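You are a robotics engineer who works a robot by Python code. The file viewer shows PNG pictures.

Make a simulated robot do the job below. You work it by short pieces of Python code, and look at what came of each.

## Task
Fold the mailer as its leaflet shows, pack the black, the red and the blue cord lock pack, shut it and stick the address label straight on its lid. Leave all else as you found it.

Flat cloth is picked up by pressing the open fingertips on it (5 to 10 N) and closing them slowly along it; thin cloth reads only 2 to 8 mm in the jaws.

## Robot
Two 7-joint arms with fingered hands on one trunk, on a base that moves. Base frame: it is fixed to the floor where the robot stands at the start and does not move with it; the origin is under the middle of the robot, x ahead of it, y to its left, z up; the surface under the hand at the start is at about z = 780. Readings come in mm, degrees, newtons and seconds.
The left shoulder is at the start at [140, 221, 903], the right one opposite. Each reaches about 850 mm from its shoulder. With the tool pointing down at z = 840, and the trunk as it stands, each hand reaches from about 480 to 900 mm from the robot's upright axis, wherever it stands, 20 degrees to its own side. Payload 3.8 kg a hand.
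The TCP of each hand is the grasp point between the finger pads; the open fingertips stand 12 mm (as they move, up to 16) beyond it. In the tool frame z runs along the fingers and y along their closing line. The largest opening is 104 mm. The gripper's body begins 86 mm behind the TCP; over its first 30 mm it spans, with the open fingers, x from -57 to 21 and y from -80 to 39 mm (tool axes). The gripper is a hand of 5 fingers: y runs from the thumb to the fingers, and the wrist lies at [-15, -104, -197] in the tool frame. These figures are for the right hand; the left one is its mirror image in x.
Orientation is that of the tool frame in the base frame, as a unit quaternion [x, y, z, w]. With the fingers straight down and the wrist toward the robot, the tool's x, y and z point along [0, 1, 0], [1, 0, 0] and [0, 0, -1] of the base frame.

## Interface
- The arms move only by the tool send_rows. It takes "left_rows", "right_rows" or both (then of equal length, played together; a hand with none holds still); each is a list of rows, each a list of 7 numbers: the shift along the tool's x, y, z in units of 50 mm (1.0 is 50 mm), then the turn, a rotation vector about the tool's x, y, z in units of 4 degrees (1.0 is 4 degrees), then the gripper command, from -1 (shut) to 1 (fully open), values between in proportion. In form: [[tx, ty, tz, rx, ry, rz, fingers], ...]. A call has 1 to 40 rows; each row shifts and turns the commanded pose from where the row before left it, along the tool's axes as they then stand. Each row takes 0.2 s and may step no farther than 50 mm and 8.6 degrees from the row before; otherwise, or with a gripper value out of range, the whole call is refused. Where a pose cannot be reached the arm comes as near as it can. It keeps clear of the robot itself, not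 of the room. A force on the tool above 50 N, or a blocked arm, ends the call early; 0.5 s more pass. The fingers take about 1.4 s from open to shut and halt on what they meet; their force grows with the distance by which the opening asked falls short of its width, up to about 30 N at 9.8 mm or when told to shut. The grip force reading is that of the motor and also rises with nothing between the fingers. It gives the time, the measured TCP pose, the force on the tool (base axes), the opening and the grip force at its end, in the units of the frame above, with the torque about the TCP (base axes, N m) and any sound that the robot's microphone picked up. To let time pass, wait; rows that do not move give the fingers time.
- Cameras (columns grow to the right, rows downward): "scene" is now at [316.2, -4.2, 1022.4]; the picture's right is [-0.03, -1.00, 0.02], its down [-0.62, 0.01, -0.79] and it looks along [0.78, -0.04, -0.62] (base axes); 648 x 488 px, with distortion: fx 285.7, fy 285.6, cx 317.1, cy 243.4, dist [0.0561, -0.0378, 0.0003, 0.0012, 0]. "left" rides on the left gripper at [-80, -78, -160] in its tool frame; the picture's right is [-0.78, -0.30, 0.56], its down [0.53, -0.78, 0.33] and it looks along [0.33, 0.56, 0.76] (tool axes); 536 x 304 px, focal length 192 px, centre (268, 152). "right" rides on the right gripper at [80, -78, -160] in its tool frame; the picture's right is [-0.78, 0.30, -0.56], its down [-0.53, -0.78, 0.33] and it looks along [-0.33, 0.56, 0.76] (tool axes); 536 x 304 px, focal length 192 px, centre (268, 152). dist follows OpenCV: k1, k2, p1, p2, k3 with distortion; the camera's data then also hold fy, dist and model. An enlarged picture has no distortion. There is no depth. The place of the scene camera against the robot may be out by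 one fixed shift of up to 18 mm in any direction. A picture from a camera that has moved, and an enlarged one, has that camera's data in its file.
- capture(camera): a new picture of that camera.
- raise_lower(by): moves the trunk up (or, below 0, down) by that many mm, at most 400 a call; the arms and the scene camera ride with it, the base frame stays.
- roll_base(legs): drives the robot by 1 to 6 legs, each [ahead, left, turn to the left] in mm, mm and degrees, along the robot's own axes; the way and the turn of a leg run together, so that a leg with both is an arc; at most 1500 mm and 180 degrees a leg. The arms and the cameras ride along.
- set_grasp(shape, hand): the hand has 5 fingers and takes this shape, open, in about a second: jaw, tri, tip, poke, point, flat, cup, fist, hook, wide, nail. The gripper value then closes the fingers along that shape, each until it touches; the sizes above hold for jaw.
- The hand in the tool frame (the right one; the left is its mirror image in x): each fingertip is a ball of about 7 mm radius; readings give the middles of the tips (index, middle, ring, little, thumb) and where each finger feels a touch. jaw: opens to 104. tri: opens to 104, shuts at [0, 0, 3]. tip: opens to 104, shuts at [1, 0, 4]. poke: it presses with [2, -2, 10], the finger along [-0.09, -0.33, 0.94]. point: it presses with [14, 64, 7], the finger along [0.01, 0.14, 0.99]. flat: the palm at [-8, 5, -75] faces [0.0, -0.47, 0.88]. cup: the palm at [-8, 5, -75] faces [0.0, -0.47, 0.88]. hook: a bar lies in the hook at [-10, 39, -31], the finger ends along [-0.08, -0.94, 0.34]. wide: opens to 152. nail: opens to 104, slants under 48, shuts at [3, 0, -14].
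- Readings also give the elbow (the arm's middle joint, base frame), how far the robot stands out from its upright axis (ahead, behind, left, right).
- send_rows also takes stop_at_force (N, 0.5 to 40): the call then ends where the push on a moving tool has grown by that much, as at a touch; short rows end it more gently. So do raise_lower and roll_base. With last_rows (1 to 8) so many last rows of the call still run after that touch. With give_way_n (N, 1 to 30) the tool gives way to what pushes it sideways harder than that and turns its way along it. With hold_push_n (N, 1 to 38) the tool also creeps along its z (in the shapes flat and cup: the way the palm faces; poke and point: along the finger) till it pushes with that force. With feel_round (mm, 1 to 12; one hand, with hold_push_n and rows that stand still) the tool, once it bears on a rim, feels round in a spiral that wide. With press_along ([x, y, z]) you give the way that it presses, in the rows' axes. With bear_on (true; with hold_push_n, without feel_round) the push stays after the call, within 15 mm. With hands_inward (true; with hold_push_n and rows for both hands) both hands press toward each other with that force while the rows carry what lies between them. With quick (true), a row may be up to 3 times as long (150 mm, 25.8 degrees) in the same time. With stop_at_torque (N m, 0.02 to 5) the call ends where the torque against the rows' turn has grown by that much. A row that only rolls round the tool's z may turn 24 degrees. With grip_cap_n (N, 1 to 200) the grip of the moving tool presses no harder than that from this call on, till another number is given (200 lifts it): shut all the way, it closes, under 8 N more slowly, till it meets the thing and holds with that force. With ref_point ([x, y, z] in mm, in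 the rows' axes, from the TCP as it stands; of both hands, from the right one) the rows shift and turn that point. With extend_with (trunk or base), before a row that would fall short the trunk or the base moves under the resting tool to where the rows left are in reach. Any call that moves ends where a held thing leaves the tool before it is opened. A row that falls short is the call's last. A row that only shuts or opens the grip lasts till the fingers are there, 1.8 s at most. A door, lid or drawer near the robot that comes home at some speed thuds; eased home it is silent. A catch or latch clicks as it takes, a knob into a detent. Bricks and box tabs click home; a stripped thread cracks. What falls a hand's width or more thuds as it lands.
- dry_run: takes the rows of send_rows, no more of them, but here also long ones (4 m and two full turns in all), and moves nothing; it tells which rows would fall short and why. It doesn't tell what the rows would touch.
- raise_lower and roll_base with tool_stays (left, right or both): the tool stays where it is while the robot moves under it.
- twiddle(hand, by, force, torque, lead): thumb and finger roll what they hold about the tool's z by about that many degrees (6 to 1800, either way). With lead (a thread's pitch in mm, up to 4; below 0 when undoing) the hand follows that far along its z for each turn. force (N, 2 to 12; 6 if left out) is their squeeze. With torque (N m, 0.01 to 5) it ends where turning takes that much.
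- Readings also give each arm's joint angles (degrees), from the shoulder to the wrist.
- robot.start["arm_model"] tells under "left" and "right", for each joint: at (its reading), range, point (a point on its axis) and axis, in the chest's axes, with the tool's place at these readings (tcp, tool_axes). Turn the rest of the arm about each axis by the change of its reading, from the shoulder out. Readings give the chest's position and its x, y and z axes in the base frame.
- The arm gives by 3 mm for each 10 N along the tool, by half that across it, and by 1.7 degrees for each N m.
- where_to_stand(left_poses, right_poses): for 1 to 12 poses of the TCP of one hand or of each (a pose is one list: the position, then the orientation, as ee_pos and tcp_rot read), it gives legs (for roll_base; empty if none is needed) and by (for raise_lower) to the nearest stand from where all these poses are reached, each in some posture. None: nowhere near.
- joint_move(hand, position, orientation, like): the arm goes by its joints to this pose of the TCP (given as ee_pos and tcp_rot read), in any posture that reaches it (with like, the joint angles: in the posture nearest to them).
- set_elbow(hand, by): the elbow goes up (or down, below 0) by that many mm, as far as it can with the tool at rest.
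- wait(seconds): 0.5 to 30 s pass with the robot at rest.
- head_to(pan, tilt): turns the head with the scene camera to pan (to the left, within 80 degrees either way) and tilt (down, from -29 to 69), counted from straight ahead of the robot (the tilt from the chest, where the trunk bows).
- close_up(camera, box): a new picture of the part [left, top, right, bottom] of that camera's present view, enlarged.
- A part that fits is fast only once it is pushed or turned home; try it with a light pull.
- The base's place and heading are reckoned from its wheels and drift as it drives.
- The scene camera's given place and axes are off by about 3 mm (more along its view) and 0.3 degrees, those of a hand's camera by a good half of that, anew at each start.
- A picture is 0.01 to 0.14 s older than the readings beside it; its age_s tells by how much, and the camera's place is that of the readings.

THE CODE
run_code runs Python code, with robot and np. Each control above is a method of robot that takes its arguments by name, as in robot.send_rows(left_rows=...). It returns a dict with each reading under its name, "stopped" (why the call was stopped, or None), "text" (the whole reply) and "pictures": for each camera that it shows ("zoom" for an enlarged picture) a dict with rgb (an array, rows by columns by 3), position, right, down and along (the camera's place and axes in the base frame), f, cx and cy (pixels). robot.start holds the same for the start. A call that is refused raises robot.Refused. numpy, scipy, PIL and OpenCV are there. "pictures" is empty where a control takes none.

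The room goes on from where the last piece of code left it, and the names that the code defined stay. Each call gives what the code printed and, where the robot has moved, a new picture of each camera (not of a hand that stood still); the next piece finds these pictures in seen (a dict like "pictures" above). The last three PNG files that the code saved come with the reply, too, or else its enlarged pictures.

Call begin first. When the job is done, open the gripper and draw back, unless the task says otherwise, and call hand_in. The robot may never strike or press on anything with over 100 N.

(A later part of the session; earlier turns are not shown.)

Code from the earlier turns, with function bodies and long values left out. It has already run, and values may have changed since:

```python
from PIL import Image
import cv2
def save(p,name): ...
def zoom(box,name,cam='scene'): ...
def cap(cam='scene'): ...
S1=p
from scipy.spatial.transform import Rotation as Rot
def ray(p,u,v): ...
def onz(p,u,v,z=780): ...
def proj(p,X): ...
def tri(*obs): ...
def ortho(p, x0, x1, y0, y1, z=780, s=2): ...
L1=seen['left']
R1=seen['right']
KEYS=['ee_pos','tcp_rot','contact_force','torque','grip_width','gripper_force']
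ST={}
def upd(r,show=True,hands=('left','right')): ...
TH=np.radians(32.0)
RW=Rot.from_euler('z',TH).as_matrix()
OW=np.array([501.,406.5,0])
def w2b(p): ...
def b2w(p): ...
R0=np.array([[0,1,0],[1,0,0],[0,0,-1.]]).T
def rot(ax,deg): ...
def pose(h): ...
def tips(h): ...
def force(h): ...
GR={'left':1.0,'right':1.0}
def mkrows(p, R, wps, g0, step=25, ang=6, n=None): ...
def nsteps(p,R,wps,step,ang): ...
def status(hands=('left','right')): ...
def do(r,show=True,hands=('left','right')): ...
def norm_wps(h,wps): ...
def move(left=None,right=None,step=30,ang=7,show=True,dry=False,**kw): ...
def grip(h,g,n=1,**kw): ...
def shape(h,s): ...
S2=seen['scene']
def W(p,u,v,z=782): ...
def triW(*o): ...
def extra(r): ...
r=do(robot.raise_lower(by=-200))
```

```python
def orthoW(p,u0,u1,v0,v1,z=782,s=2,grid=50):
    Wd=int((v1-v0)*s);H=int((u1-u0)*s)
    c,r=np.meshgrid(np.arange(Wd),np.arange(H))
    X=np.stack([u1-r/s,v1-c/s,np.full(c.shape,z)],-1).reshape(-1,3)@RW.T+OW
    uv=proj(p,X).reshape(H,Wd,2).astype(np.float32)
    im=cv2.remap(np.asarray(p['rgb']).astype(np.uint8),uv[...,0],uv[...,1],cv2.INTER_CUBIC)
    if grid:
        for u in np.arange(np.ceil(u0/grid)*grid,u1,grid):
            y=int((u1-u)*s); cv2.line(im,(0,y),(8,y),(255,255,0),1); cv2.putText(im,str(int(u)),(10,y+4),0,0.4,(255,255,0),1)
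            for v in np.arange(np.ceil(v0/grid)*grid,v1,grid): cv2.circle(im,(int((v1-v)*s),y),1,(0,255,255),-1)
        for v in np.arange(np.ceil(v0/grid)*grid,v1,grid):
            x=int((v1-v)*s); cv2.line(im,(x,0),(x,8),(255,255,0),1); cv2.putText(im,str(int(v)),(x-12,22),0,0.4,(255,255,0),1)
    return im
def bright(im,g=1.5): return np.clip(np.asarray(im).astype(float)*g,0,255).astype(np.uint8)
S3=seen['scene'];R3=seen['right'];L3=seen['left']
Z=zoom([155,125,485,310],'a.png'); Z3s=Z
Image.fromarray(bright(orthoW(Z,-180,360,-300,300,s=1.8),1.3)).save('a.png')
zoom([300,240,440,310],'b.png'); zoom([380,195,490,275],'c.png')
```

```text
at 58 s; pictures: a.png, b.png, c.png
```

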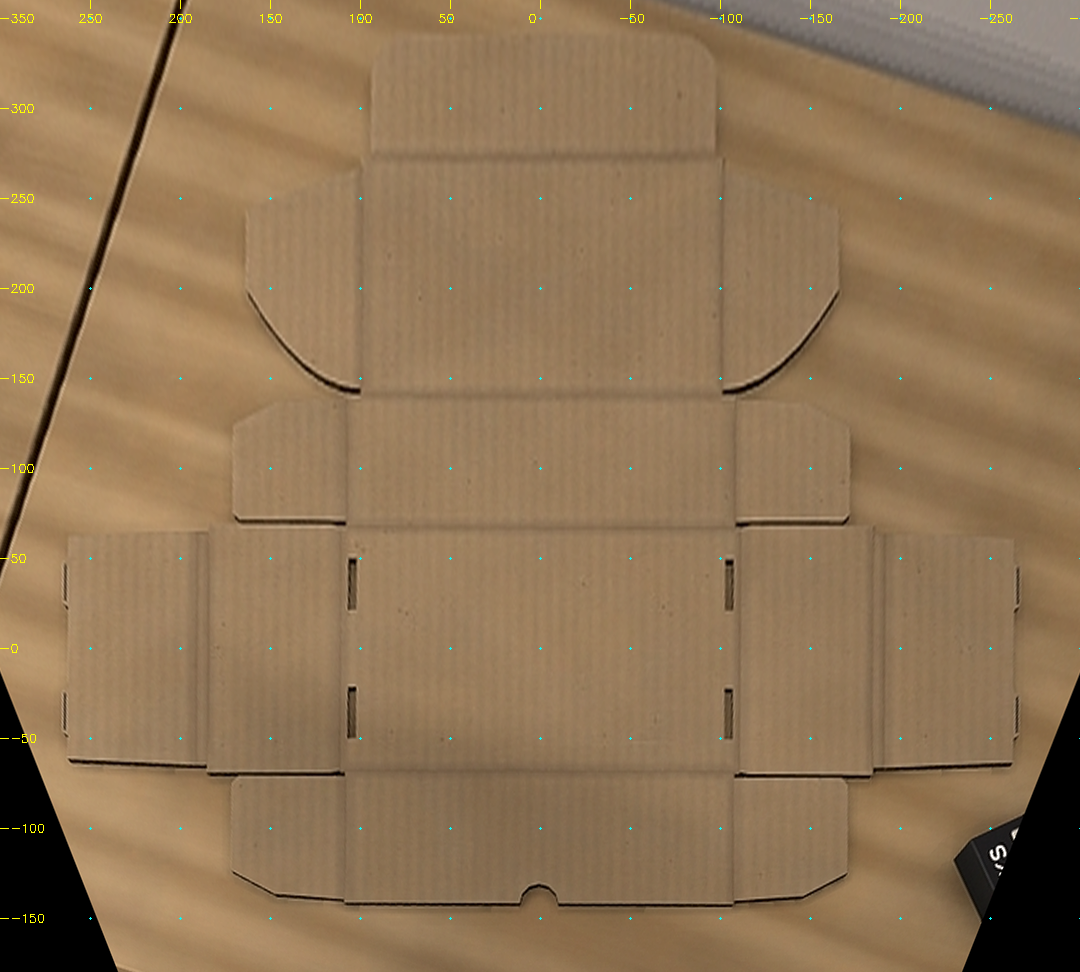

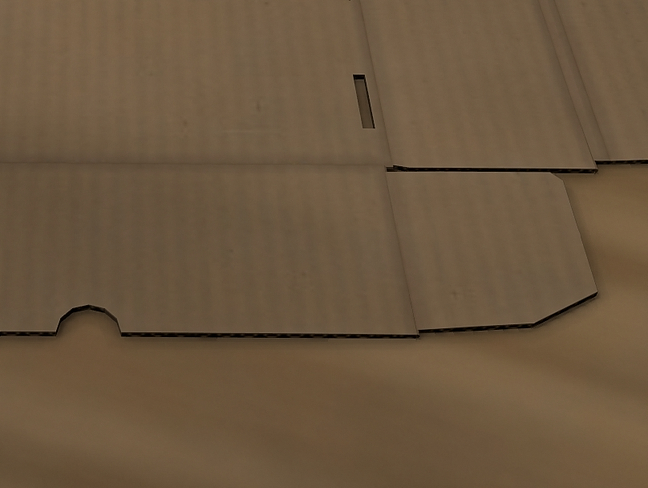

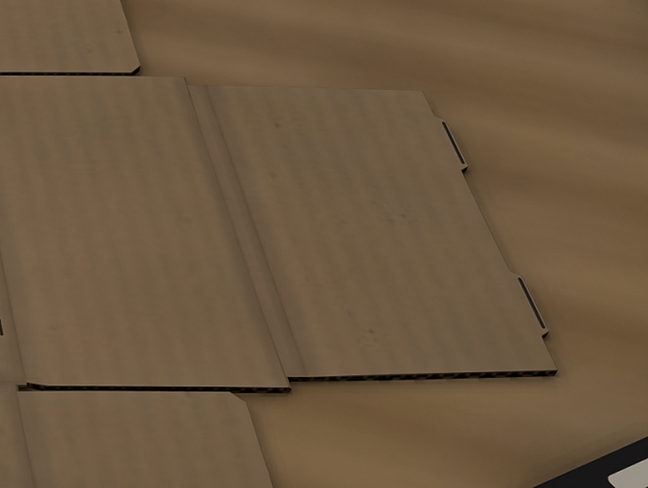

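```python
move(left=[([-100,260,1100],R0)],right=[([-60,-60,1000],rot('z',70)@R0)])
print(b2w(ST['right_elbow']),ST['right_joint angles'])
def zoomW(c,half,name=None,cam='scene',g=1.4):
    p=cap(cam); X=w2b(c); uv=proj(p,X); d=np.dot(X-p['position'],p['along']); H,Wd=p['rgb'].shape[:2]
    hw=half*p['f']/d; hh=hw*H/Wd
    box=[max(0,uv[0]-hw),max(0,uv[1]-hh),min(Wd,uv[0]+hw),min(H,uv[1]+hh)]
    q=robot.close_up(camera=cam,box=[int(round(b)) for b in box])['pictures']['zoom']
    if name: Image.fromarray(bright(q['rgb'],g)).save(name)
    return q
shape('right','nail'); grip('right',-0.3,2)
zoomW([-60,-60,1040],110,'a.png')
shape('right','poke'); zoomW([-60,-60,1040],110,'b.png')
shape('right','point'); zoomW([-60,-40,1040],110,'c.png')
```

```text
left jaw p [-100.   260.4 1098.3] F [-0.2  1.2  0. ] w 103.8 gf 0.0 idx [ -41.9  254.6 1095.6] th [-158.7  260.5 1096.4]
  right jaw p [-61.7 -59.1 998. ] F [ 0.1 -0.3 -0.5] w 101.9 gf 0.1 idx [-47.4  -1.3 996.1] th [ -83.  -114.7  996.1]
[-326.1 -384.2 1169.5] [-34.8, 140.0, 66.3, 92.4, 135.1, -58.1, -27.4]
  right nail p [-62.2 -58.9 998.3] F [-0.3  1.   0.5] w 36.4 gf 0.1 idx [ -55.4  -33.9 1013.3] th [ -71.8  -82.8 1013.2]
at 68 s; pictures: scene, right, left, a.png, b.png, c.png
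```

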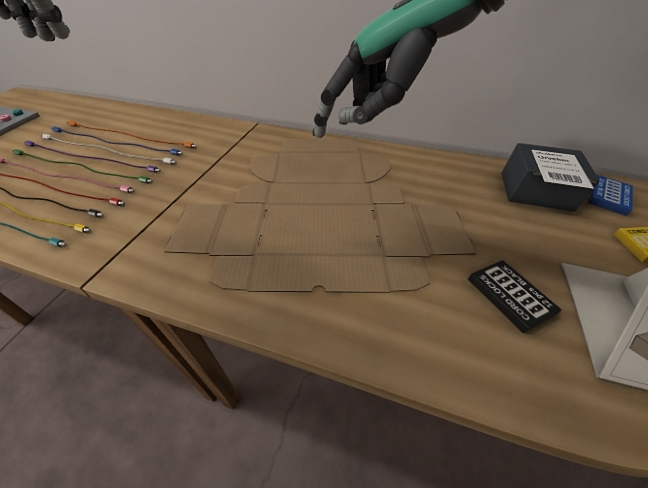

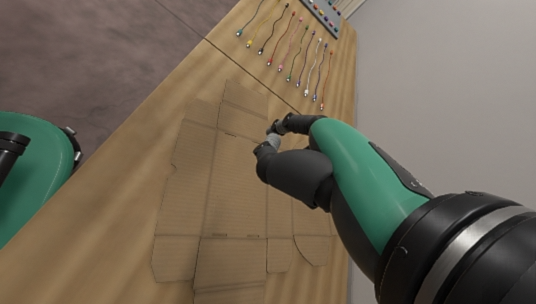

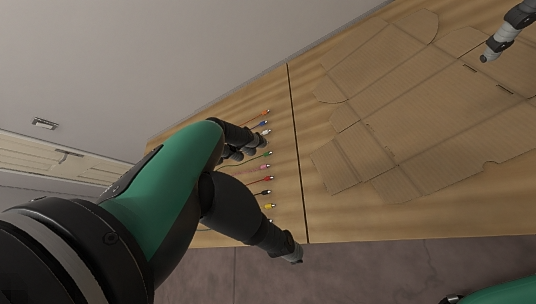

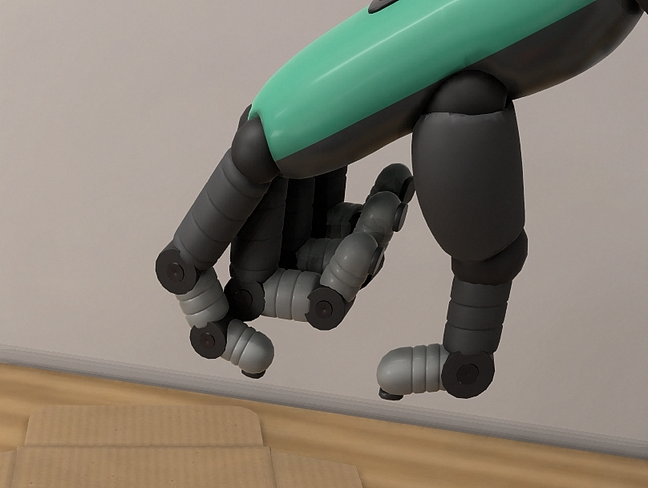

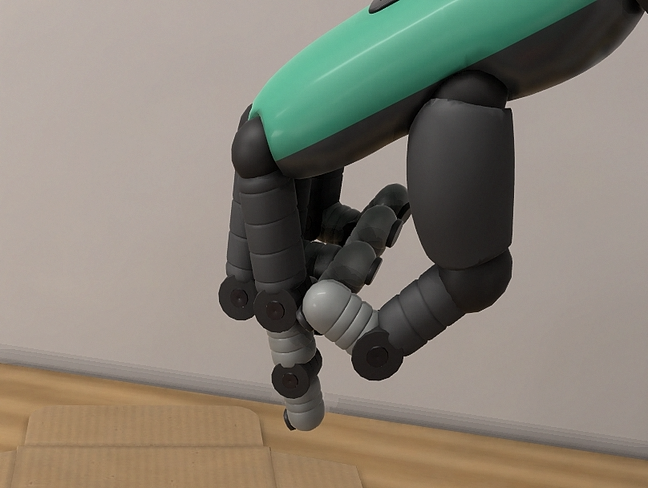

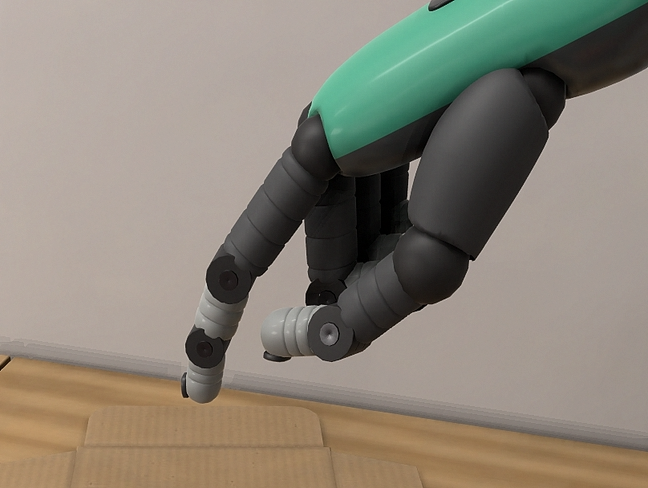

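```python
shape('right','nail')
move(right=[([-100,0,1100],rot('z',90)@R0)])
print(b2w(cap()['position']))
do(robot.head_to(pan=0,tilt=5),False)
ims=[]
for g in [1,0.5,0.2,0,-0.3,-1]:
    grip('right',g,3); q=zoomW([-100,0,1120],75); ims.append(bright(q['rgb'],1.5))
Image.fromarray(np.vstack([np.hstack(ims[0:2]),np.hstack(ims[2:4]),np.hstack(ims[4:6])])).save('a.png')
```

```text
>> right hand out of reach, approached as far as the arm can: row 4 (row 4: joint 2 at its end (1 is at the shoulder); short by 10.0 mm and 2.0 degrees)
  right nail p [ -90.4  -19.  1070.6] F [-0.4  1.   0.7] w 91.5 gf 0.1 idx [ -84.1   39.4 1068.7] th [ -96.1  -78.1 1068.8]
[-388.4    2.4 1149.9]
  right nail p [ -90.2  -18.9 1070.3] F [-0.7 -0.9  0.5] w 91.5 gf 0.2 idx [ -83.9   39.5 1068.4] th [ -95.9  -78.  1068.5]
  right nail p [ -90.2  -18.9 1070.3] F [1.3 0.7 0.5] w 78.8 gf 0.0 idx [ -85.2   26.5 1066.4] th [ -95.3  -65.7 1067.4]
  right nail p [ -90.2  -18.9 1070.3] F [-0.7  0.6 -1.1] w 62.1 gf 0.1 idx [ -86.7   18.9 1073.5] th [ -93.8  -57.7 1073.7]
  right nail p [ -90.2  -18.9 1070.2] F [ 0.  -0.1  0.4] w 51.9 gf 0.0 idx [ -86.3   13.9 1081.6] th [ -93.5  -51.8 1081.8]
  right nail p [ -90.2  -18.9 1070.2] F [-0.5  0.3 -1. ] w 35.9 gf 0.0 idx [ -89.6    6.2 1084.3] th [ -95.5  -43.5 1085.5]
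  right nail p [ -90.2  -18.9 1070.3] F [ 0.5 -0.9  0.1] w 0.0 gf 29.9 idx [ -94.4  -16.2 1084.4] th [ -92.9  -24.  1085.4]
at 80 s; pictures: scene, right, a.png
```

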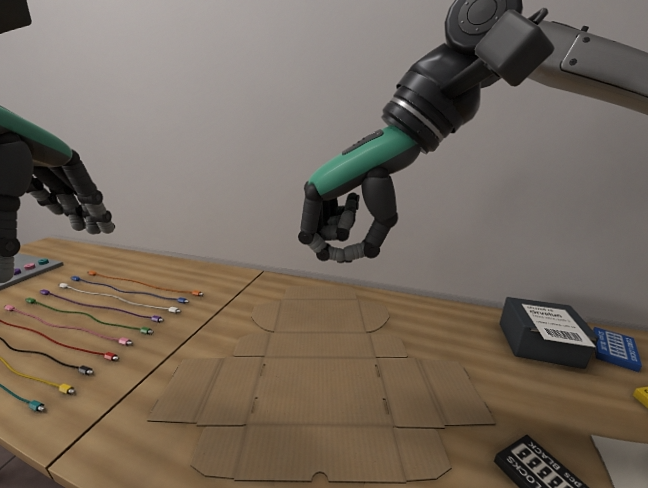

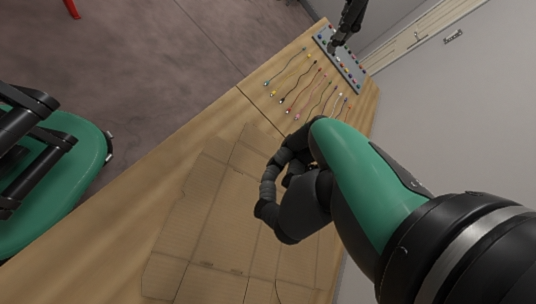

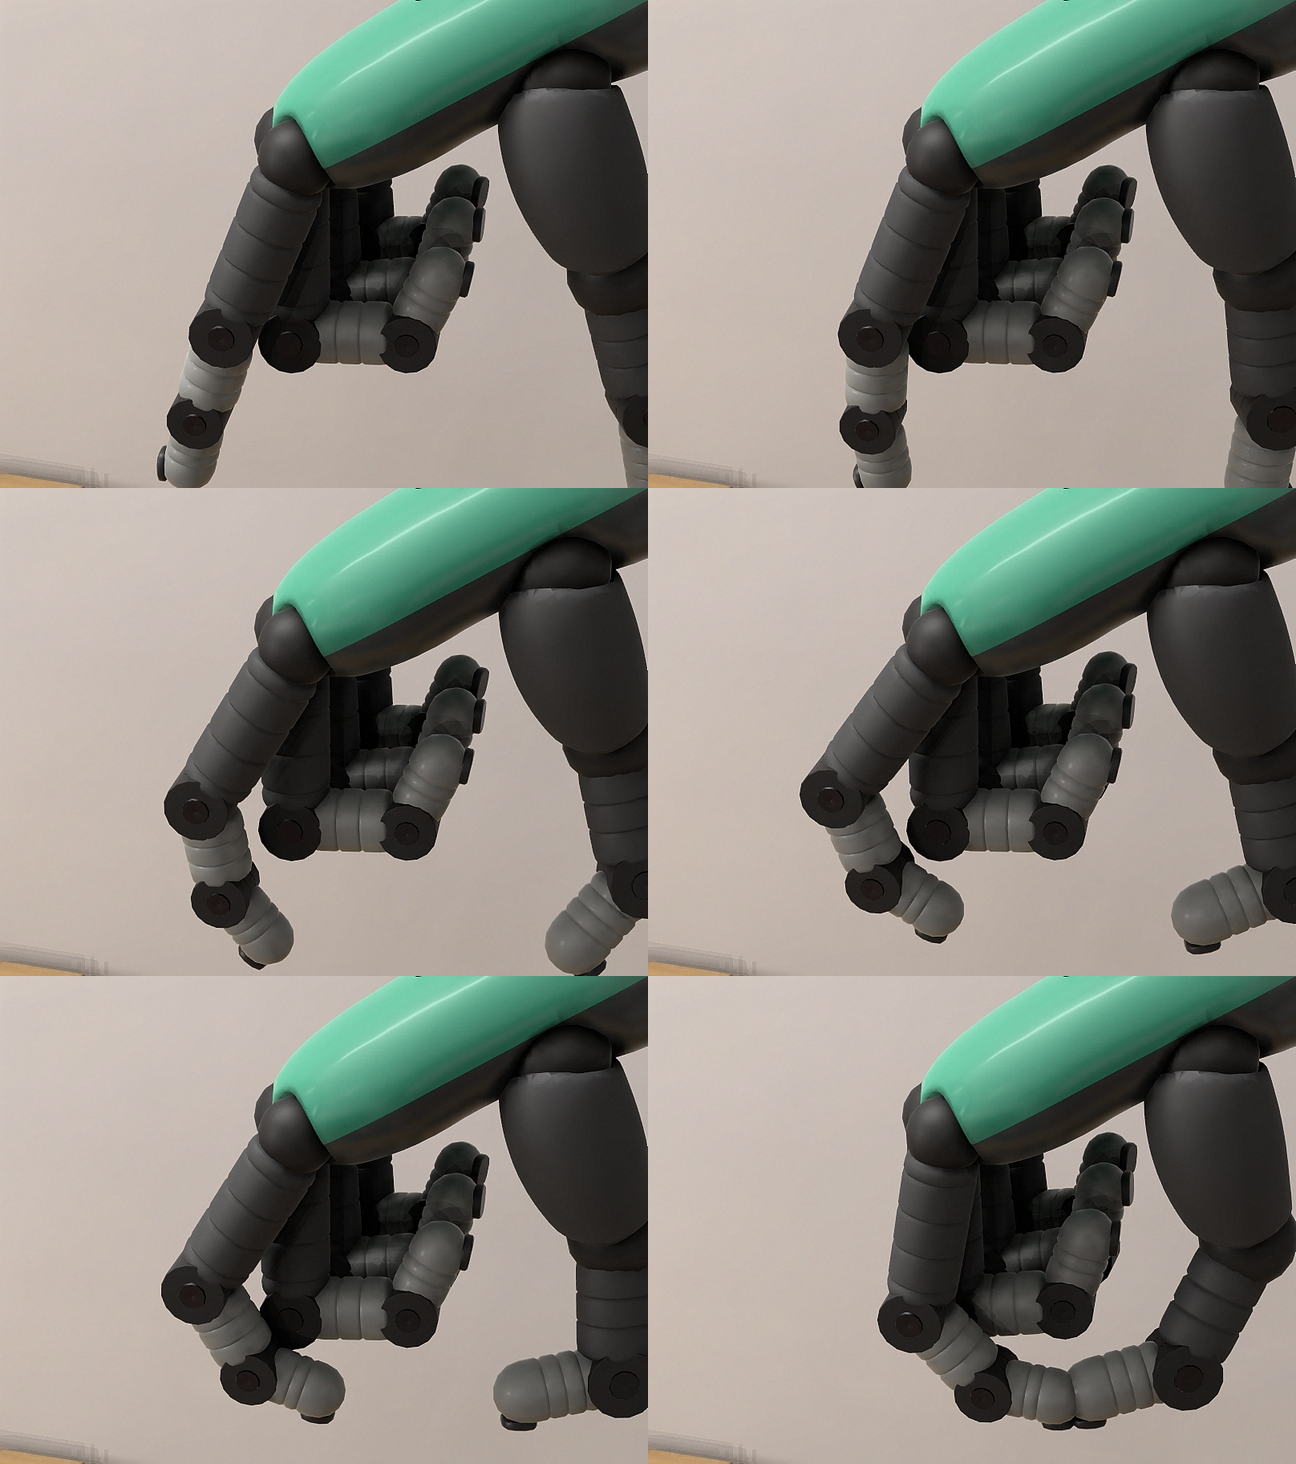

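```python
AM=robot.start['arm_model']
from scipy.optimize import least_squares
def chest():
    C=np.array(ST['chest axes']).T; return b2w(ST['chest position']), RW.T@C
def fk(h,q,ch=None):
    m=AM[h]; R=np.eye(3);t=np.zeros(3);pts=[]
    for i in range(7):
        a=np.array(m['axis'][i]);a=a/np.linalg.norm(a);c=np.array(m['point'][i])
        pts.append(R@c+t)
        Ri=Rot.from_rotvec(a*np.radians(q[i]-m['at'][i])).as_matrix()
        t=t+R@(c-Ri@c);R=R@Ri
    cp,C=ch or chest()
    return C@(R@np.array(m['tcp'])+t)+cp, C@R@np.array(m['tool_axes']).T, np.array(pts)@C.T+cp
def ik(h,p,R,q0=None,ch=None,marg=3,wreg=0.02):
    q0=np.array(ST[h+'_joint angles'] if q0 is None else q0,float); rg=np.array(AM[h]['range']); lo,hi=rg[:,0]+marg,rg[:,1]-marg
    def f(q):
        p1,R1,_=fk(h,q,ch); return np.r_[p1-p,np.degrees(Rot.from_matrix(R1@R.T).as_rotvec())*3,(q-q0)*wreg]
    s=least_squares(f,np.clip(q0,lo+.01,hi-.01),bounds=(lo,hi),max_nfev=60)
    e=f(s.x); return s.x,round(float(np.linalg.norm(e[:3])),1),round(float(np.linalg.norm(e[3:6])/3),1)
for h in('left','right'):
    p,R,pts=fk(h,ST[h+'_joint angles']); print(h,p-pose(h)[0],np.degrees(Rot.from_matrix(R@pose(h)[1].T).magnitude()),ST[h+'_joint angles']);print(pts)
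grip('right',0)
move(right=[([-100,-180,1060],rot('z',20)@R0)])
do(robot.head_to(pan=0,tilt=32),False)
shape('left','poke'); print(ST['left_fingertips'])
def tip_t(h,i=0): return np.array(ST[h+'_fingertips'][i])
def at(h,pt,R,i=0,off=None):
    # TCP position that puts fingertip i (or tool point off) at pt
    return np.array(pt,float)-R@(tip_t(h,i) if off is None else np.array(off,float))
RL=rot('z',-30)@rot('v',-10)@R0
move(left=[(at('left',[-110,215,900],RL),RL),(at('left',[-110,215,805],RL),RL)])
r=move(left=[(at('left',[-110,215,775],RL),RL)],step=2,stop_at_force=3)
print(r['text'])
```

```text
left [ 1.  -0.2  1.4] 0.07419245418580353 [116.6, 60.1, -54.9, 106.9, 80.7, -104.4, 41.2]
[[-522.9  153.1 1033.3]
 [-523.2  222.1 1033.3]
 [-480.6  298.3 1041.1]
 [-363.5  463.9 1079.8]
 [-299.4  417.8 1154.9]
 [-203.4  275.1 1296.9]
 [-170.3  275.1 1252.9]]
right [ 1.  -0.2  1. ] 0.06658028665884909 [-46.2, 146.6, 91.3, 82.9, 129.7, -76.4, -29.8]
[[-521.5 -151.1 1033.3]
 [-521.1 -220.1 1033.3]
 [-456.  -268.  1067.1]
 [-290.  -355.  1153.8]
 [-210.9 -294.  1197.6]
 [ -85.4 -123.9 1268.8]
 [ -82.   -91.1 1224.8]]
  right nail p [ -90.2  -18.9 1070.3] F [-0.2 -0.3  0.1] w 52.3 gf 0.1 idx [ -86.7   13.6 1081. ] th [ -94.1  -52.8 1082.2]
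  right nail p [ -98.5 -179.5 1060. ] F [0.5 0.3 1.3] w 51.5 gf 0.1 idx [ -67.9 -168.3 1070.9] th [-130.7 -191.1 1071.7]
[[-2.1, 5.3, 4.7], [8.4, -4.1, -41.4], [25.2, -6.7, -50.0], [39.0, -8.7, -57.0], [-11.8, -0.5, -38.7]]
  left poke p [-116.1  219.4  810.6] F [-0.4  0.3 -0.2] w 0.0 gf 0.1 idx [-117.1  217.4  808. ] th [-127.7  219.5  850.2]
STOPPED: stopped in row 13 (left hand): the force on the tool changed by as much as was asked; the commanded pose now lies on the row's line, as far along as the tool got
  >> left_touch: [[-5.2, 4.3, 11.1], -, -, -, -]
  >> stopped in row 13 (left hand): the force on the tool changed by as much as was asked; the commanded pose now lies on the row's line, as far along as the tool got
  left poke p [-110.5  219.6  789.9] F [-0.4 -0.   1.3] w 0.0 gf 0.1 idx [-111.5  217.6  787.3] th [-122.3  220.1  829.4]
t: 93.0
left_ee_pos: [290.9, 534.2, 789.9]
left_tcp_rot: [0.692, 0.717, 0.062, 0.062]
left_contact_force: [-0.3, -0.2, 1.3]
left_torque: [0.01, -0.01, 0.01]
left_grip_width: 0.0
left_gripper_force: 0.1
left_shape: poke
left_fingertips: [[-2.2, -0.3, 2.6], [8.9, -3.9, -46.4], [24.9, -6.9, -54.3], [37.3, -8.7, -61.1], [-5.6, -3.4, -40.7]]
left_touch: [[-5.2, 4.3, 11.1], -, -, -, -]
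left_joint angles: [71.5, 84.1, -67.2, 129.6, 62.0, -38.4, 24.8]
left_elbow: [-170.1, 588.5, 1012.7]
right_ee_pos: [511.9, 202.3, 1061.3]
right_tcp_rot: [0.322, 0.947, 0.001, 0.0]
right_contact_force: [0.3, -0.1, 0.3]
right_torque: [0.0, 0.0, -0.01]
right_grip_width: 51.5
right_gripper_force: 0.0
right_shape: nail
right_fingertips: [[-0.3, 32.6, -10.8], [-9.5, -4.3, -47.1], [-25.1, -6.9, -56.0], [-35.6, -7.8, -61.7], [0.4, -34.2, -11.8]]
right_joint angles: [-29.1, 118.9, 77.8, 111.3, 100.7, -75.6, 31.9]
right_elbow: [407.4, -193.7, 1148.1]
left joints allow a turn about the tool's z of: [190.0, -140.0]
trunk travel left (down, up): [-127.0, 330.0]
robot x, y, heading: [-19.0, 81.6, 32.0]
stands out: [578.0, 359.0, 577.0, 534.0]
chest position: [24.7, 111.0, 1044.6]
chest axes: [[0.8118, 0.5126, -0.2798], [-0.5339, 0.8456, 0.0002], [0.2366, 0.1492, 0.9601]]
head pan, tilt: [0.0, 32.0]
stopped in row 13 (left hand): the force on the tool changed by as much as was asked; the commanded pose now lies on the row's line, as far along as the tool got
at 93 s; pictures: scene, right, left
```

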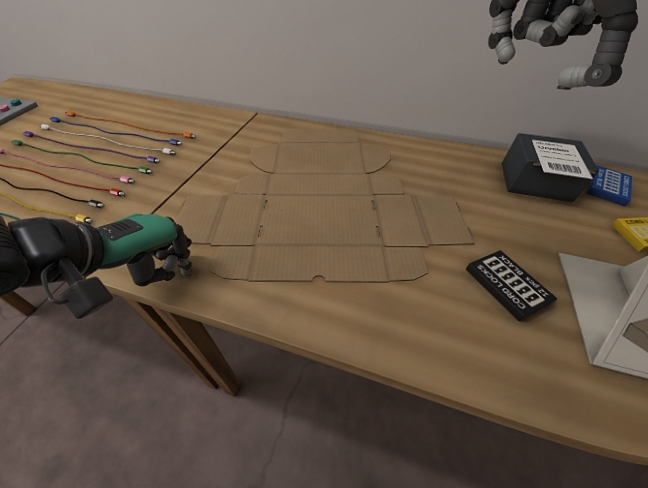

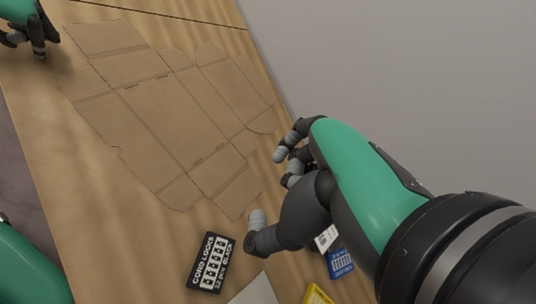

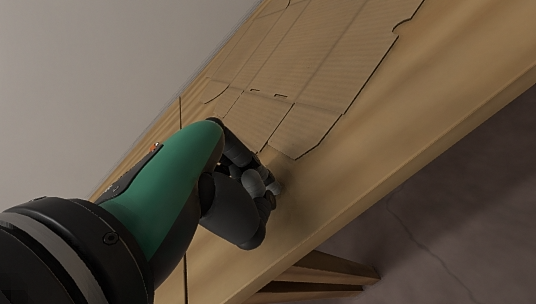

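```python
move(left=[(pose('left')[0]+[0,0,15],None)])
qs=zoomW([0,0,782],200); qr=zoomW([0,0,782],330,cam='right'); ql=zoomW([-100,130,782],110,'b.png',cam='left')
a=bright(orthoW(qs,-160,160,-200,200,s=1.6),1.3); b=bright(orthoW(qr,-160,160,-200,200,s=1.6),1.3)
Image.fromarray(np.hstack([a,b])).save('a.png')
q=zoomW(tips('left')[0],40,'c.png'); print(proj(q,w2b(tips('left')[0])))
print(b2w(qs['position']),b2w(qr['position']),b2w(ql['position']))
```

```text
left poke p [-111.7  221.   805.5] F [-0.4  0.1  0.9] w 0.0 gf 0.0 idx [-112.6  219.   802.9] th [-123.5  221.4  845. ]
[322.8 241.6]
[-391.2    2.4 1148.3] [-199.1 -131.2 1221.4] [-241.9  203.6  950. ]
at 94 s; pictures: scene, left, b.png, a.png, c.png
```

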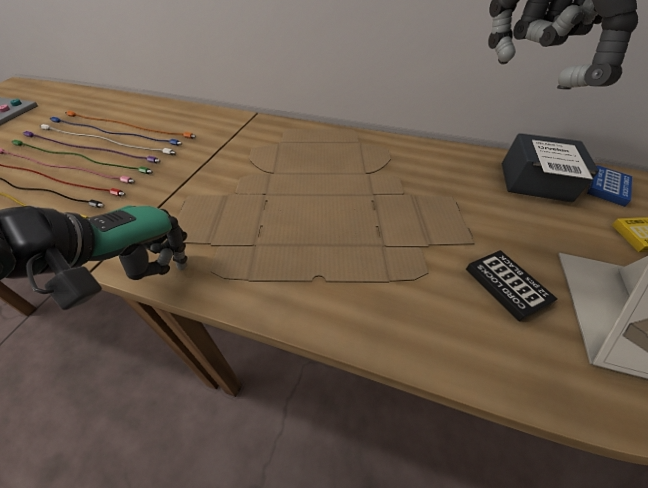

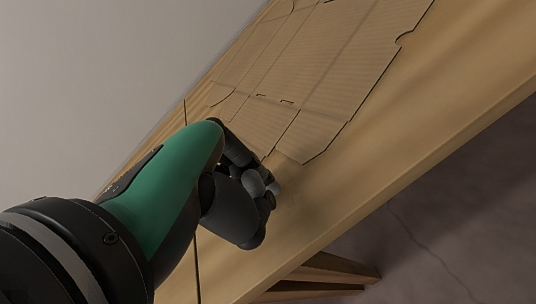

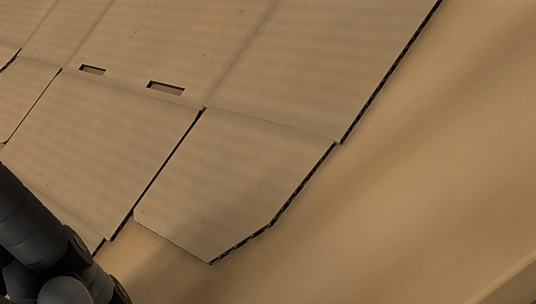

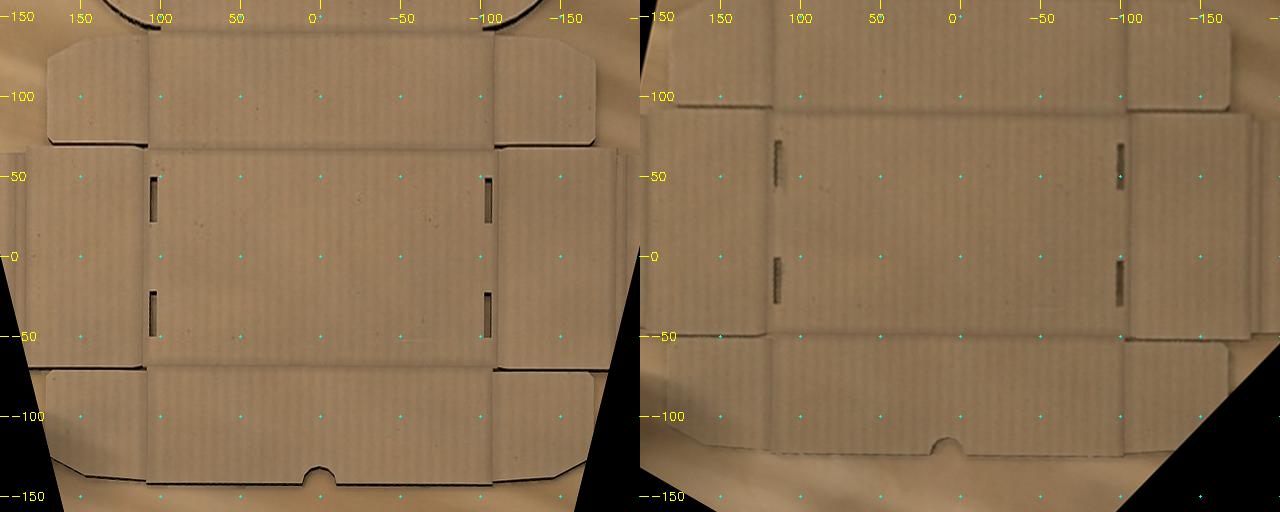

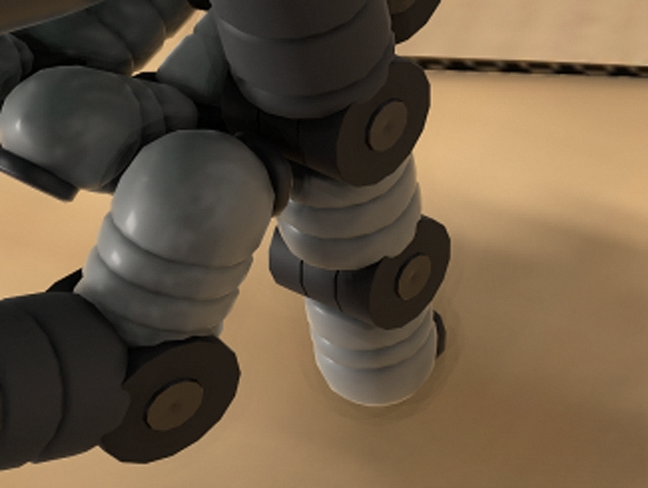

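```python
DS=np.array([11,7,9.5])  # scene cam shift, robot axes
DR=np.zeros(3)
def Rrobot(): return Rot.from_euler('z',ST['robot x, y, heading'][2],degrees=True).as_matrix()
def fixs(p):
    p=dict(p); p['position']=np.array(p['position'])+Rrobot()@DS
    M=np.array([p['right'],p['down'],p['along']]).T@Rot.from_rotvec(np.radians(DR)).as_matrix()
    p['right'],p['down'],p['along']=M.T; return p
def cap(cam='scene'):
    p=robot.capture(camera=cam)['pictures'][cam]; return fixs(p) if cam=='scene' else p
def zoomW(c,half,name=None,cam='scene',g=1.4):
    p=cap(cam); X=w2b(c); uv=proj(p,X); d=np.dot(X-p['position'],p['along']); H,Wd=p['rgb'].shape[:2]
    hw=half*p['f']/d; hh=hw*H/Wd
    box=[max(0,uv[0]-hw),max(0,uv[1]-hh),min(Wd,uv[0]+hw),min(H,uv[1]+hh)]
    q=robot.close_up(camera=cam,box=[int(round(b)) for b in box])['pictures']['zoom']
    if cam=='scene': q=fixs(q)
    if name: Image.fromarray(bright(q['rgb'],g)).save(name)
    return q
def circ(q,X,r=7,im=None):
    im=bright(q['rgb'],1.4).copy() if im is None else im
    Xb=w2b(X);uv=proj(q,Xb); d=np.dot(Xb-q['position'],q['along'])
    cv2.circle(im,(int(round(uv[0])),int(round(uv[1]))),int(round(r*q['f']/d)),(255,0,0),1); return im
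shape('right','poke')
ims=[];CAL=[]
RR=rot('z',30)@rot('v',-10)@R0
for pl,pr in [([20,120,815],[0,-140,815]),([100,140,900],[-110,-90,850])]:
    move(left=[(at('left',pl,RL,off=[-2,0,2.6]),RL)],right=[(at('right',pr,RR,off=[2,0,2.6]),RR)])
    do(robot.wait(seconds=1),False)
    for h in('left','right'):
        X=tips(h)[0]; q=zoomW(X,45); CAL.append((q,X)); ims.append(circ(q,X))
Image.fromarray(np.vstack([np.hstack(ims[0:2]),np.hstack(ims[2:4])])).save('a.png')
ql=zoomW([0,60,782],200,cam='left'); qr=zoomW([0,0,782],200,cam='right'); qs=zoomW([20,0,782],200)
Image.fromarray(np.hstack([bright(orthoW(q,-140,160,-140,160,s=1.6),1.3) for q in(ql,qs,qr)])).save('b.png')
```

```text
left poke p [ 21.9 117.9 818.5] F [-0.6 -0.3 -0.3] w 0.0 gf 0.1 idx [ 20.9 115.9 815.9] th [ 10.1 118.4 858. ]
  right poke p [  -0.4 -144.1  813.5] F [-0.2  0.2  0.1] w 0.0 gf 0.1 idx [  -1.1 -141.6  810. ] th [ -12.  -143.8  853.2]
  left poke p [ 99.4 141.3 902.2] F [ 0.7 -0.1  0.3] w 0.0 gf 0.0 idx [ 98.4 139.3 899.6] th [ 87.6 141.8 941.7]
  right poke p [-106.4  -91.4  855.4] F [ 0.6 -0.4 -0.3] w 0.0 gf 0.0 idx [-107.1  -88.9  851.8] th [-118.   -91.   895.1]
at 102 s; pictures: scene, right, left, a.png, b.png
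```

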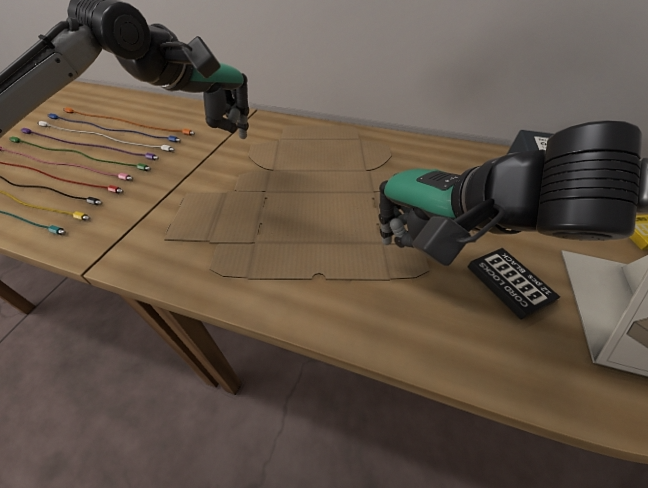

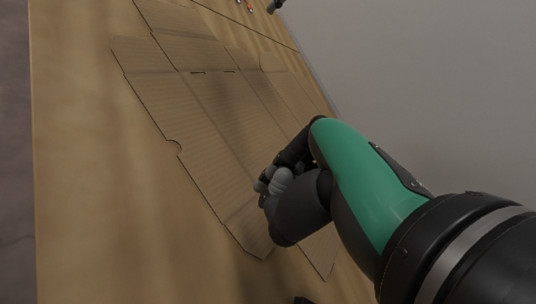

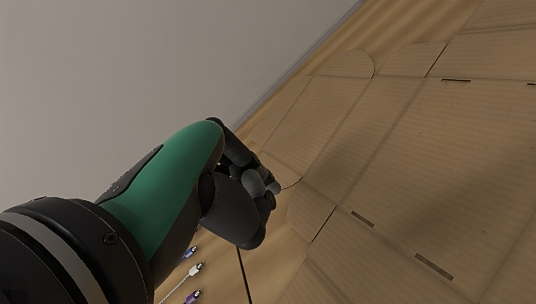

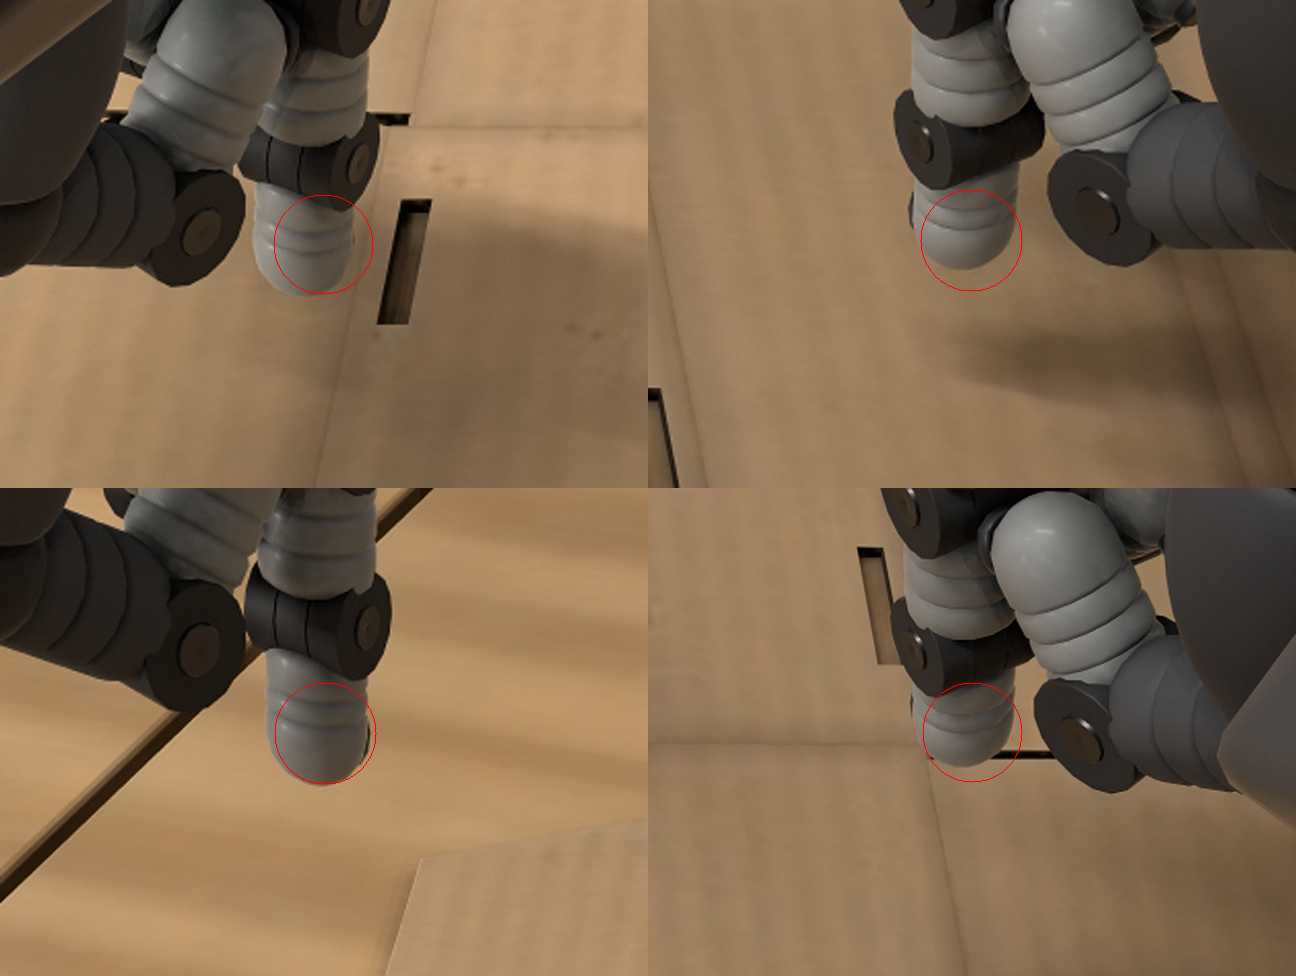

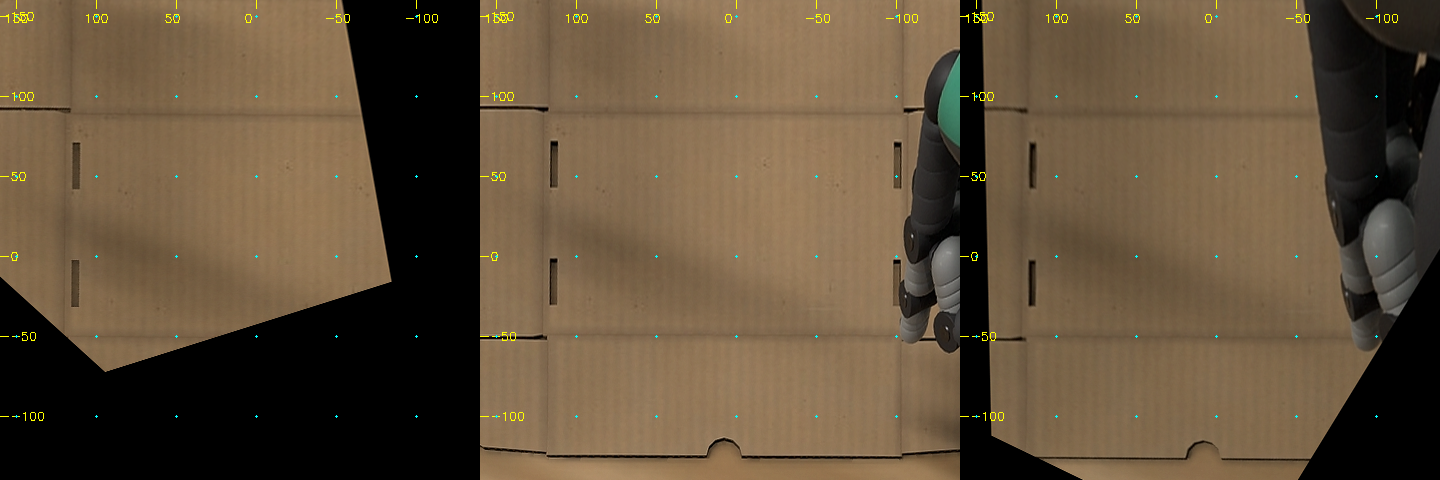

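```python
DS=np.array([10.3,6,9.3]); OW=OW+RW@np.array([19.5,6.2,0])
def segdist(a,b,P):
    d=b-a;t=np.clip((P-a)@d/(d@d),0,1); return np.linalg.norm(P-(a+t[:,None]*d),axis=1).min()
sh=np.array([10.3-19.5,6-6.2,9.3])
LF=[np.array([-259.1,-343.3,774.9])+sh,np.array([-121.,-380.6,1043.1])+sh,np.array([-250.,-778,1043.1])+sh,np.array([-388.,-741,774.9])+sh]
LP=np.array([(1-a)*((1-b)*LF[0]+b*LF[1])+a*((1-b)*LF[3]+b*LF[2]) for a in np.linspace(0,1,22) for b in np.linspace(0,1,16)])
def clear(h='right',q=None):
    p,R,pts=fk(h,ST[h+'_joint angles'] if q is None else q)
    return dict(upper=round(segdist(pts[1],pts[3],LP)-60),fore=round(segdist(pts[3],pts[5],LP)-55),hand=round(segdist(pts[6],p+R@[0,0,-60],LP)-50),elbow=pts[3].round())
def status(hands=('left','right')):
    for h in hands:
        p,R=pose(h); T=tips(h); s=''
        print(' ',h,ST[h+'_shape'],'p',p,'F',force(h),'w',ST[h+'_grip_width'],'gf',ST[h+'_gripper_force'],'idx',T[0],'th',T[4],('clr %s'%min(list(clear(h).values())[:3]) if h=='right' else ''))
def extra(r):
    if r.get('stopped'): print('STOPPED:',r['stopped'][:160])
    for l in r['text'].split('\n'):
        k=l.split(':')[0]
        if 'joints allow a turn' in k or 'mean force' in k or l==r.get('stopped'): continue
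        if k in('left_touch','right_touch'):
            h=k[:-6]; p,R=pose(h); out=[]
            for nm,c in zip('imrlt',r[k]):
                if isinstance(c,(list,tuple,np.ndarray)): out.append('%s tool%s W%s'%(nm,np.array(c),R@np.array(c)+p))
            print('  touch',h,*out); continue
        if not any(k==h+'_'+x for h in('left','right') for x in KEYS+['shape','fingertips','joint angles','elbow']) and k not in('t','trunk travel left (down, up)','robot x, y, heading','stands out','chest position','chest axes','head pan, tilt'): print('  >>',l)
print(clear())
PK={'left':[-2,0,2.6],'right':[2,0,2.6]}
RL=rot('z',-40)@rot('v',-10)@R0
move(left=[(at('left',[25,90,800],RL,off=PK['left']),RL)],right=[([-190,-40,860],R0)])
r=move(left=[(at('left',[25,90,780],RL,off=PK['left']),RL)],step=2,stop_at_force=3)
r=do(robot.send_rows(left_rows=[[0,0,0,0,0,0,GR['left']]]*6,hold_push_n=10,bear_on=True))
shape('right','nail'); grip('right',-0.15,5); print(ST['right_fingertips'])
move(right=[([-200,-40,790],R0)])
r=move(right=[([-200,-40,770],R0)],step=1.5,stop_at_force=3); print(ST['right_fingertips'])
r=do(robot.wait(seconds=1)); print(r['right_mean force'] if 'right_mean force' in r else r.keys())
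```

```text
{'upper': 157, 'fore': 117, 'hand': 163, 'elbow': array([-386., -464., 1104.])}
  left poke p [ 26.3  91.7 800.3] F [ 0.5 -0.8  0.6] w 0.0 gf 0.1 idx [ 25.   90.  797.7] th [ 14.5  94.1 839.8] 
  right poke p [-191.8  -39.7  860.4] F [ 0.1 -0.6  0.5] w 0.0 gf 0.0 idx [-191.8  -37.2  856.8] th [-194.9  -33.8  901.2] clr 149
STOPPED: stopped in row 7 (left hand): the force on the tool changed by as much as was asked; the commanded pose now lies on the row's line, as far along as the tool got
  touch left i tool[-4.9  3.7  9.9] W[ 28.   86.4 783.7]
  left poke p [ 27.1  93.6 792.8] F [-0.1 -0.   1.7] w 0.0 gf 0.1 idx [ 25.8  91.8 790.2] th [ 15.3  95.9 832.3] 
  >> left_still pressing with: 10
  touch left i tool[-4.9  2.9 11.3] W[ 26.7  85.9 782. ]
  left poke p [ 26.   92.8 792.6] F [-0.2 -0.8 10.5] w 0.0 gf 0.0 idx [ 25.4  90.2 789.7] th [ 13.8  95.5 831.9] 
  right poke p [-192.4  -39.4  861.3] F [-0.3  0.7 -0.5] w 0.0 gf 0.1 idx [-192.4  -36.9  857.7] th [-195.5  -33.5  902.1] clr 148
  >> left_still pressing with: 10
  touch left i tool[-4.8  3.7 10.8] W[ 29.5  86.9 782.6]
  >> left_still pressing with: 10
  touch left i tool[-6.1 -5.2  7.9] W[ 19.6  92.7 783.3]
  right nail p [-191.8  -37.7  862.5] F [-0.3 -0.1 -0.3] w 43.8 gf 0.0 idx [-162.5  -36.1  875.9] th [-221.9  -36.5  877.9] clr 148
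[[1.6, 29.4, -13.2], [-8.9, -4.4, -46.4], [-24.0, -7.2, -54.8], [-35.6, -8.1, -61.8], [1.2, -30.0, -15.6]]
  >> left_still pressing with: 10
  touch left i tool[-5.5 -3.2  9.5] W[ 20.2  91.6 783.3]
  right nail p [-198.8  -40.4  787.9] F [-0.6  0.   0.2] w 43.8 gf 0.0 idx [-169.4  -38.8  801.1] th [-228.8  -39.3  803.5] clr 111
STOPPED: stopped in row 12 (right hand): the force on the tool changed by as much as was asked; the commanded pose now lies on the row's line, as far along as the tool g
  >> left_still pressing with: 10
  touch left i tool[-5.9 -5.3  8.7] W[ 20.7  92.4 783.1]
  touch right i tool[ 5.1 26.2 -5.9] W[-175.1  -37.6  780.4]
  right nail p [-201.2  -42.9  774.6] F [0.1 0.5 1.8] w 43.4 gf 0.1 idx [-171.8  -41.1  787.7] th [-231.2  -41.7  790.2] clr 97
[[1.6, 29.4, -13.2], [-8.9, -4.4, -46.4], [-24.0, -7.2, -54.8], [-35.6, -8.1, -61.8], [1.2, -30.0, -15.6]]
  >> left_still pressing with: 10
  touch left i tool[-6.2 -5.1  8.2] W[ 20.5  92.2 783.8]
  touch right i tool[ 4.9 26.5 -5.6] W[-175.   -37.9  779.8]
  left poke p [ 27.1  94.6 792.8] F [ 3.6 -1.8 10.4] w 0.0 gf 0.1 idx [ 19.1  95.9 791.3] th [ 15.   97.1 832.1] 
  right nail p [-201.5  -42.9  774.3] F [-0.4 -0.   1.2] w 43.9 gf 0.0 idx [-172.1  -41.1  787.4] th [-231.5  -41.8  789.9] clr 97
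[0.1, 0.36, 1.79]
at 117 s; pictures: scene, right, left
```

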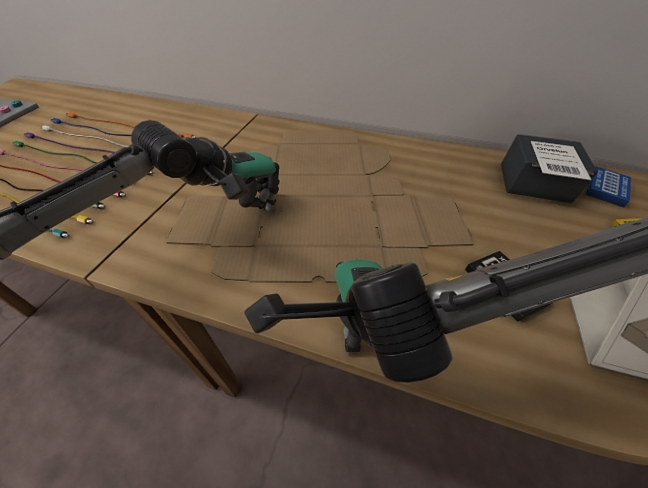

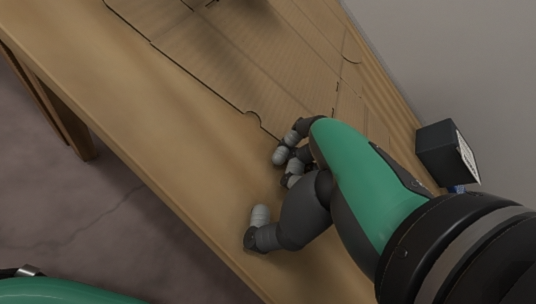

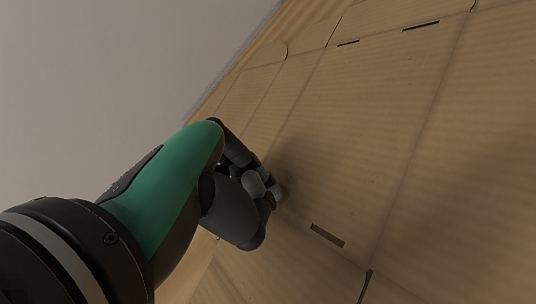

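```python
def mf(h): 
    return RW.T@np.array(ST.get(h+'_mean force',[0,0,0]))
def wait(s=0.6,hands=('left','right')):
    r=do(robot.wait(seconds=s),False)
    print('  meanF',*[(h,np.round(mf(h),2).tolist()) for h in hands]); return r
move(right=[(pose('right')[0]+[0,0,20],None,0.0)],show=False); grip('right',0.0,3)
RN=rot('v',-8)@R0
print(ST['right_fingertips'])
move(right=[(at('right',[-160,-40,797],RN,4),RN)])
r=move(right=[(at('right',[-160,-40,780],RN,4),RN)],step=1.5,stop_at_force=2.5); print(ST['right_fingertips'])
wait()
zoomW([-145,-40,785],45,'a.png',cam='right'); zoomW([-145,-40,785],60,'b.png',cam='left')
```

```text
>> left_still pressing with: 10
  touch left i tool[-5.3 -4.9  8.5] W[ 21.3  92.6 783.4]
  >> left_still pressing with: 10
  touch left i tool[-6.  -5.2  8.2] W[ 20.6  92.3 783.7]
  right nail p [-201.3  -41.1  792.8] F [-0.4  0.7 -0.8] w 52.4 gf 0.0 idx [-168.6  -40.6  803.3] th [-235.7  -42.1  804.9] clr 105
[[0.3, 32.7, -10.6], [-8.9, -4.4, -46.4], [-24.0, -7.2, -54.8], [-35.6, -8.1, -61.8], [-0.9, -34.4, -12.0]]
  >> left_still pressing with: 10
  touch left i tool[-6.7 -4.8  8.4] W[ 20.4  91.5 783.6]
  right nail p [-121.9  -37.8  791.1] F [ 0.4  0.1 -0.4] w 52.4 gf 0.2 idx [-91.  -37.8 806.2] th [-157.7  -38.5  798.1] clr 92
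STOPPED: stopped in row 9 (right hand): the force on the tool changed by as much as was asked; the commanded pose now lies on the row's line, as far along as the tool go
  >> left_still pressing with: 10
  touch left i tool[-5.7 -5.   8.1] W[ 20.5  92.7 784. ]
  touch right t tool[ -2.2 -30.1  -2.5] W[-155.5  -41.7  780.6]
  right nail p [-125.4  -39.6  782.4] F [-0.2 -0.5  1.5] w 52.4 gf 0.0 idx [-94.5 -39.3 797.6] th [-161.1  -40.4  789.4] clr 89
[[0.3, 32.7, -10.6], [-8.9, -4.4, -46.4], [-24.0, -7.2, -54.8], [-35.6, -8.1, -61.8], [-0.9, -34.4, -12.0]]
  >> left_still pressing with: 10
  touch left i tool[-7.2 -5.3  8.2] W[ 19.4  92.5 783.2]
  touch right t tool[ -2.7 -30.2  -3. ] W[-155.4  -42.3  780.9]
  meanF ('left', [1.51, -0.62, 9.29]) ('right', [0.16, 0.17, 0.71])
at 123 s; pictures: scene, right, a.png, b.png
```

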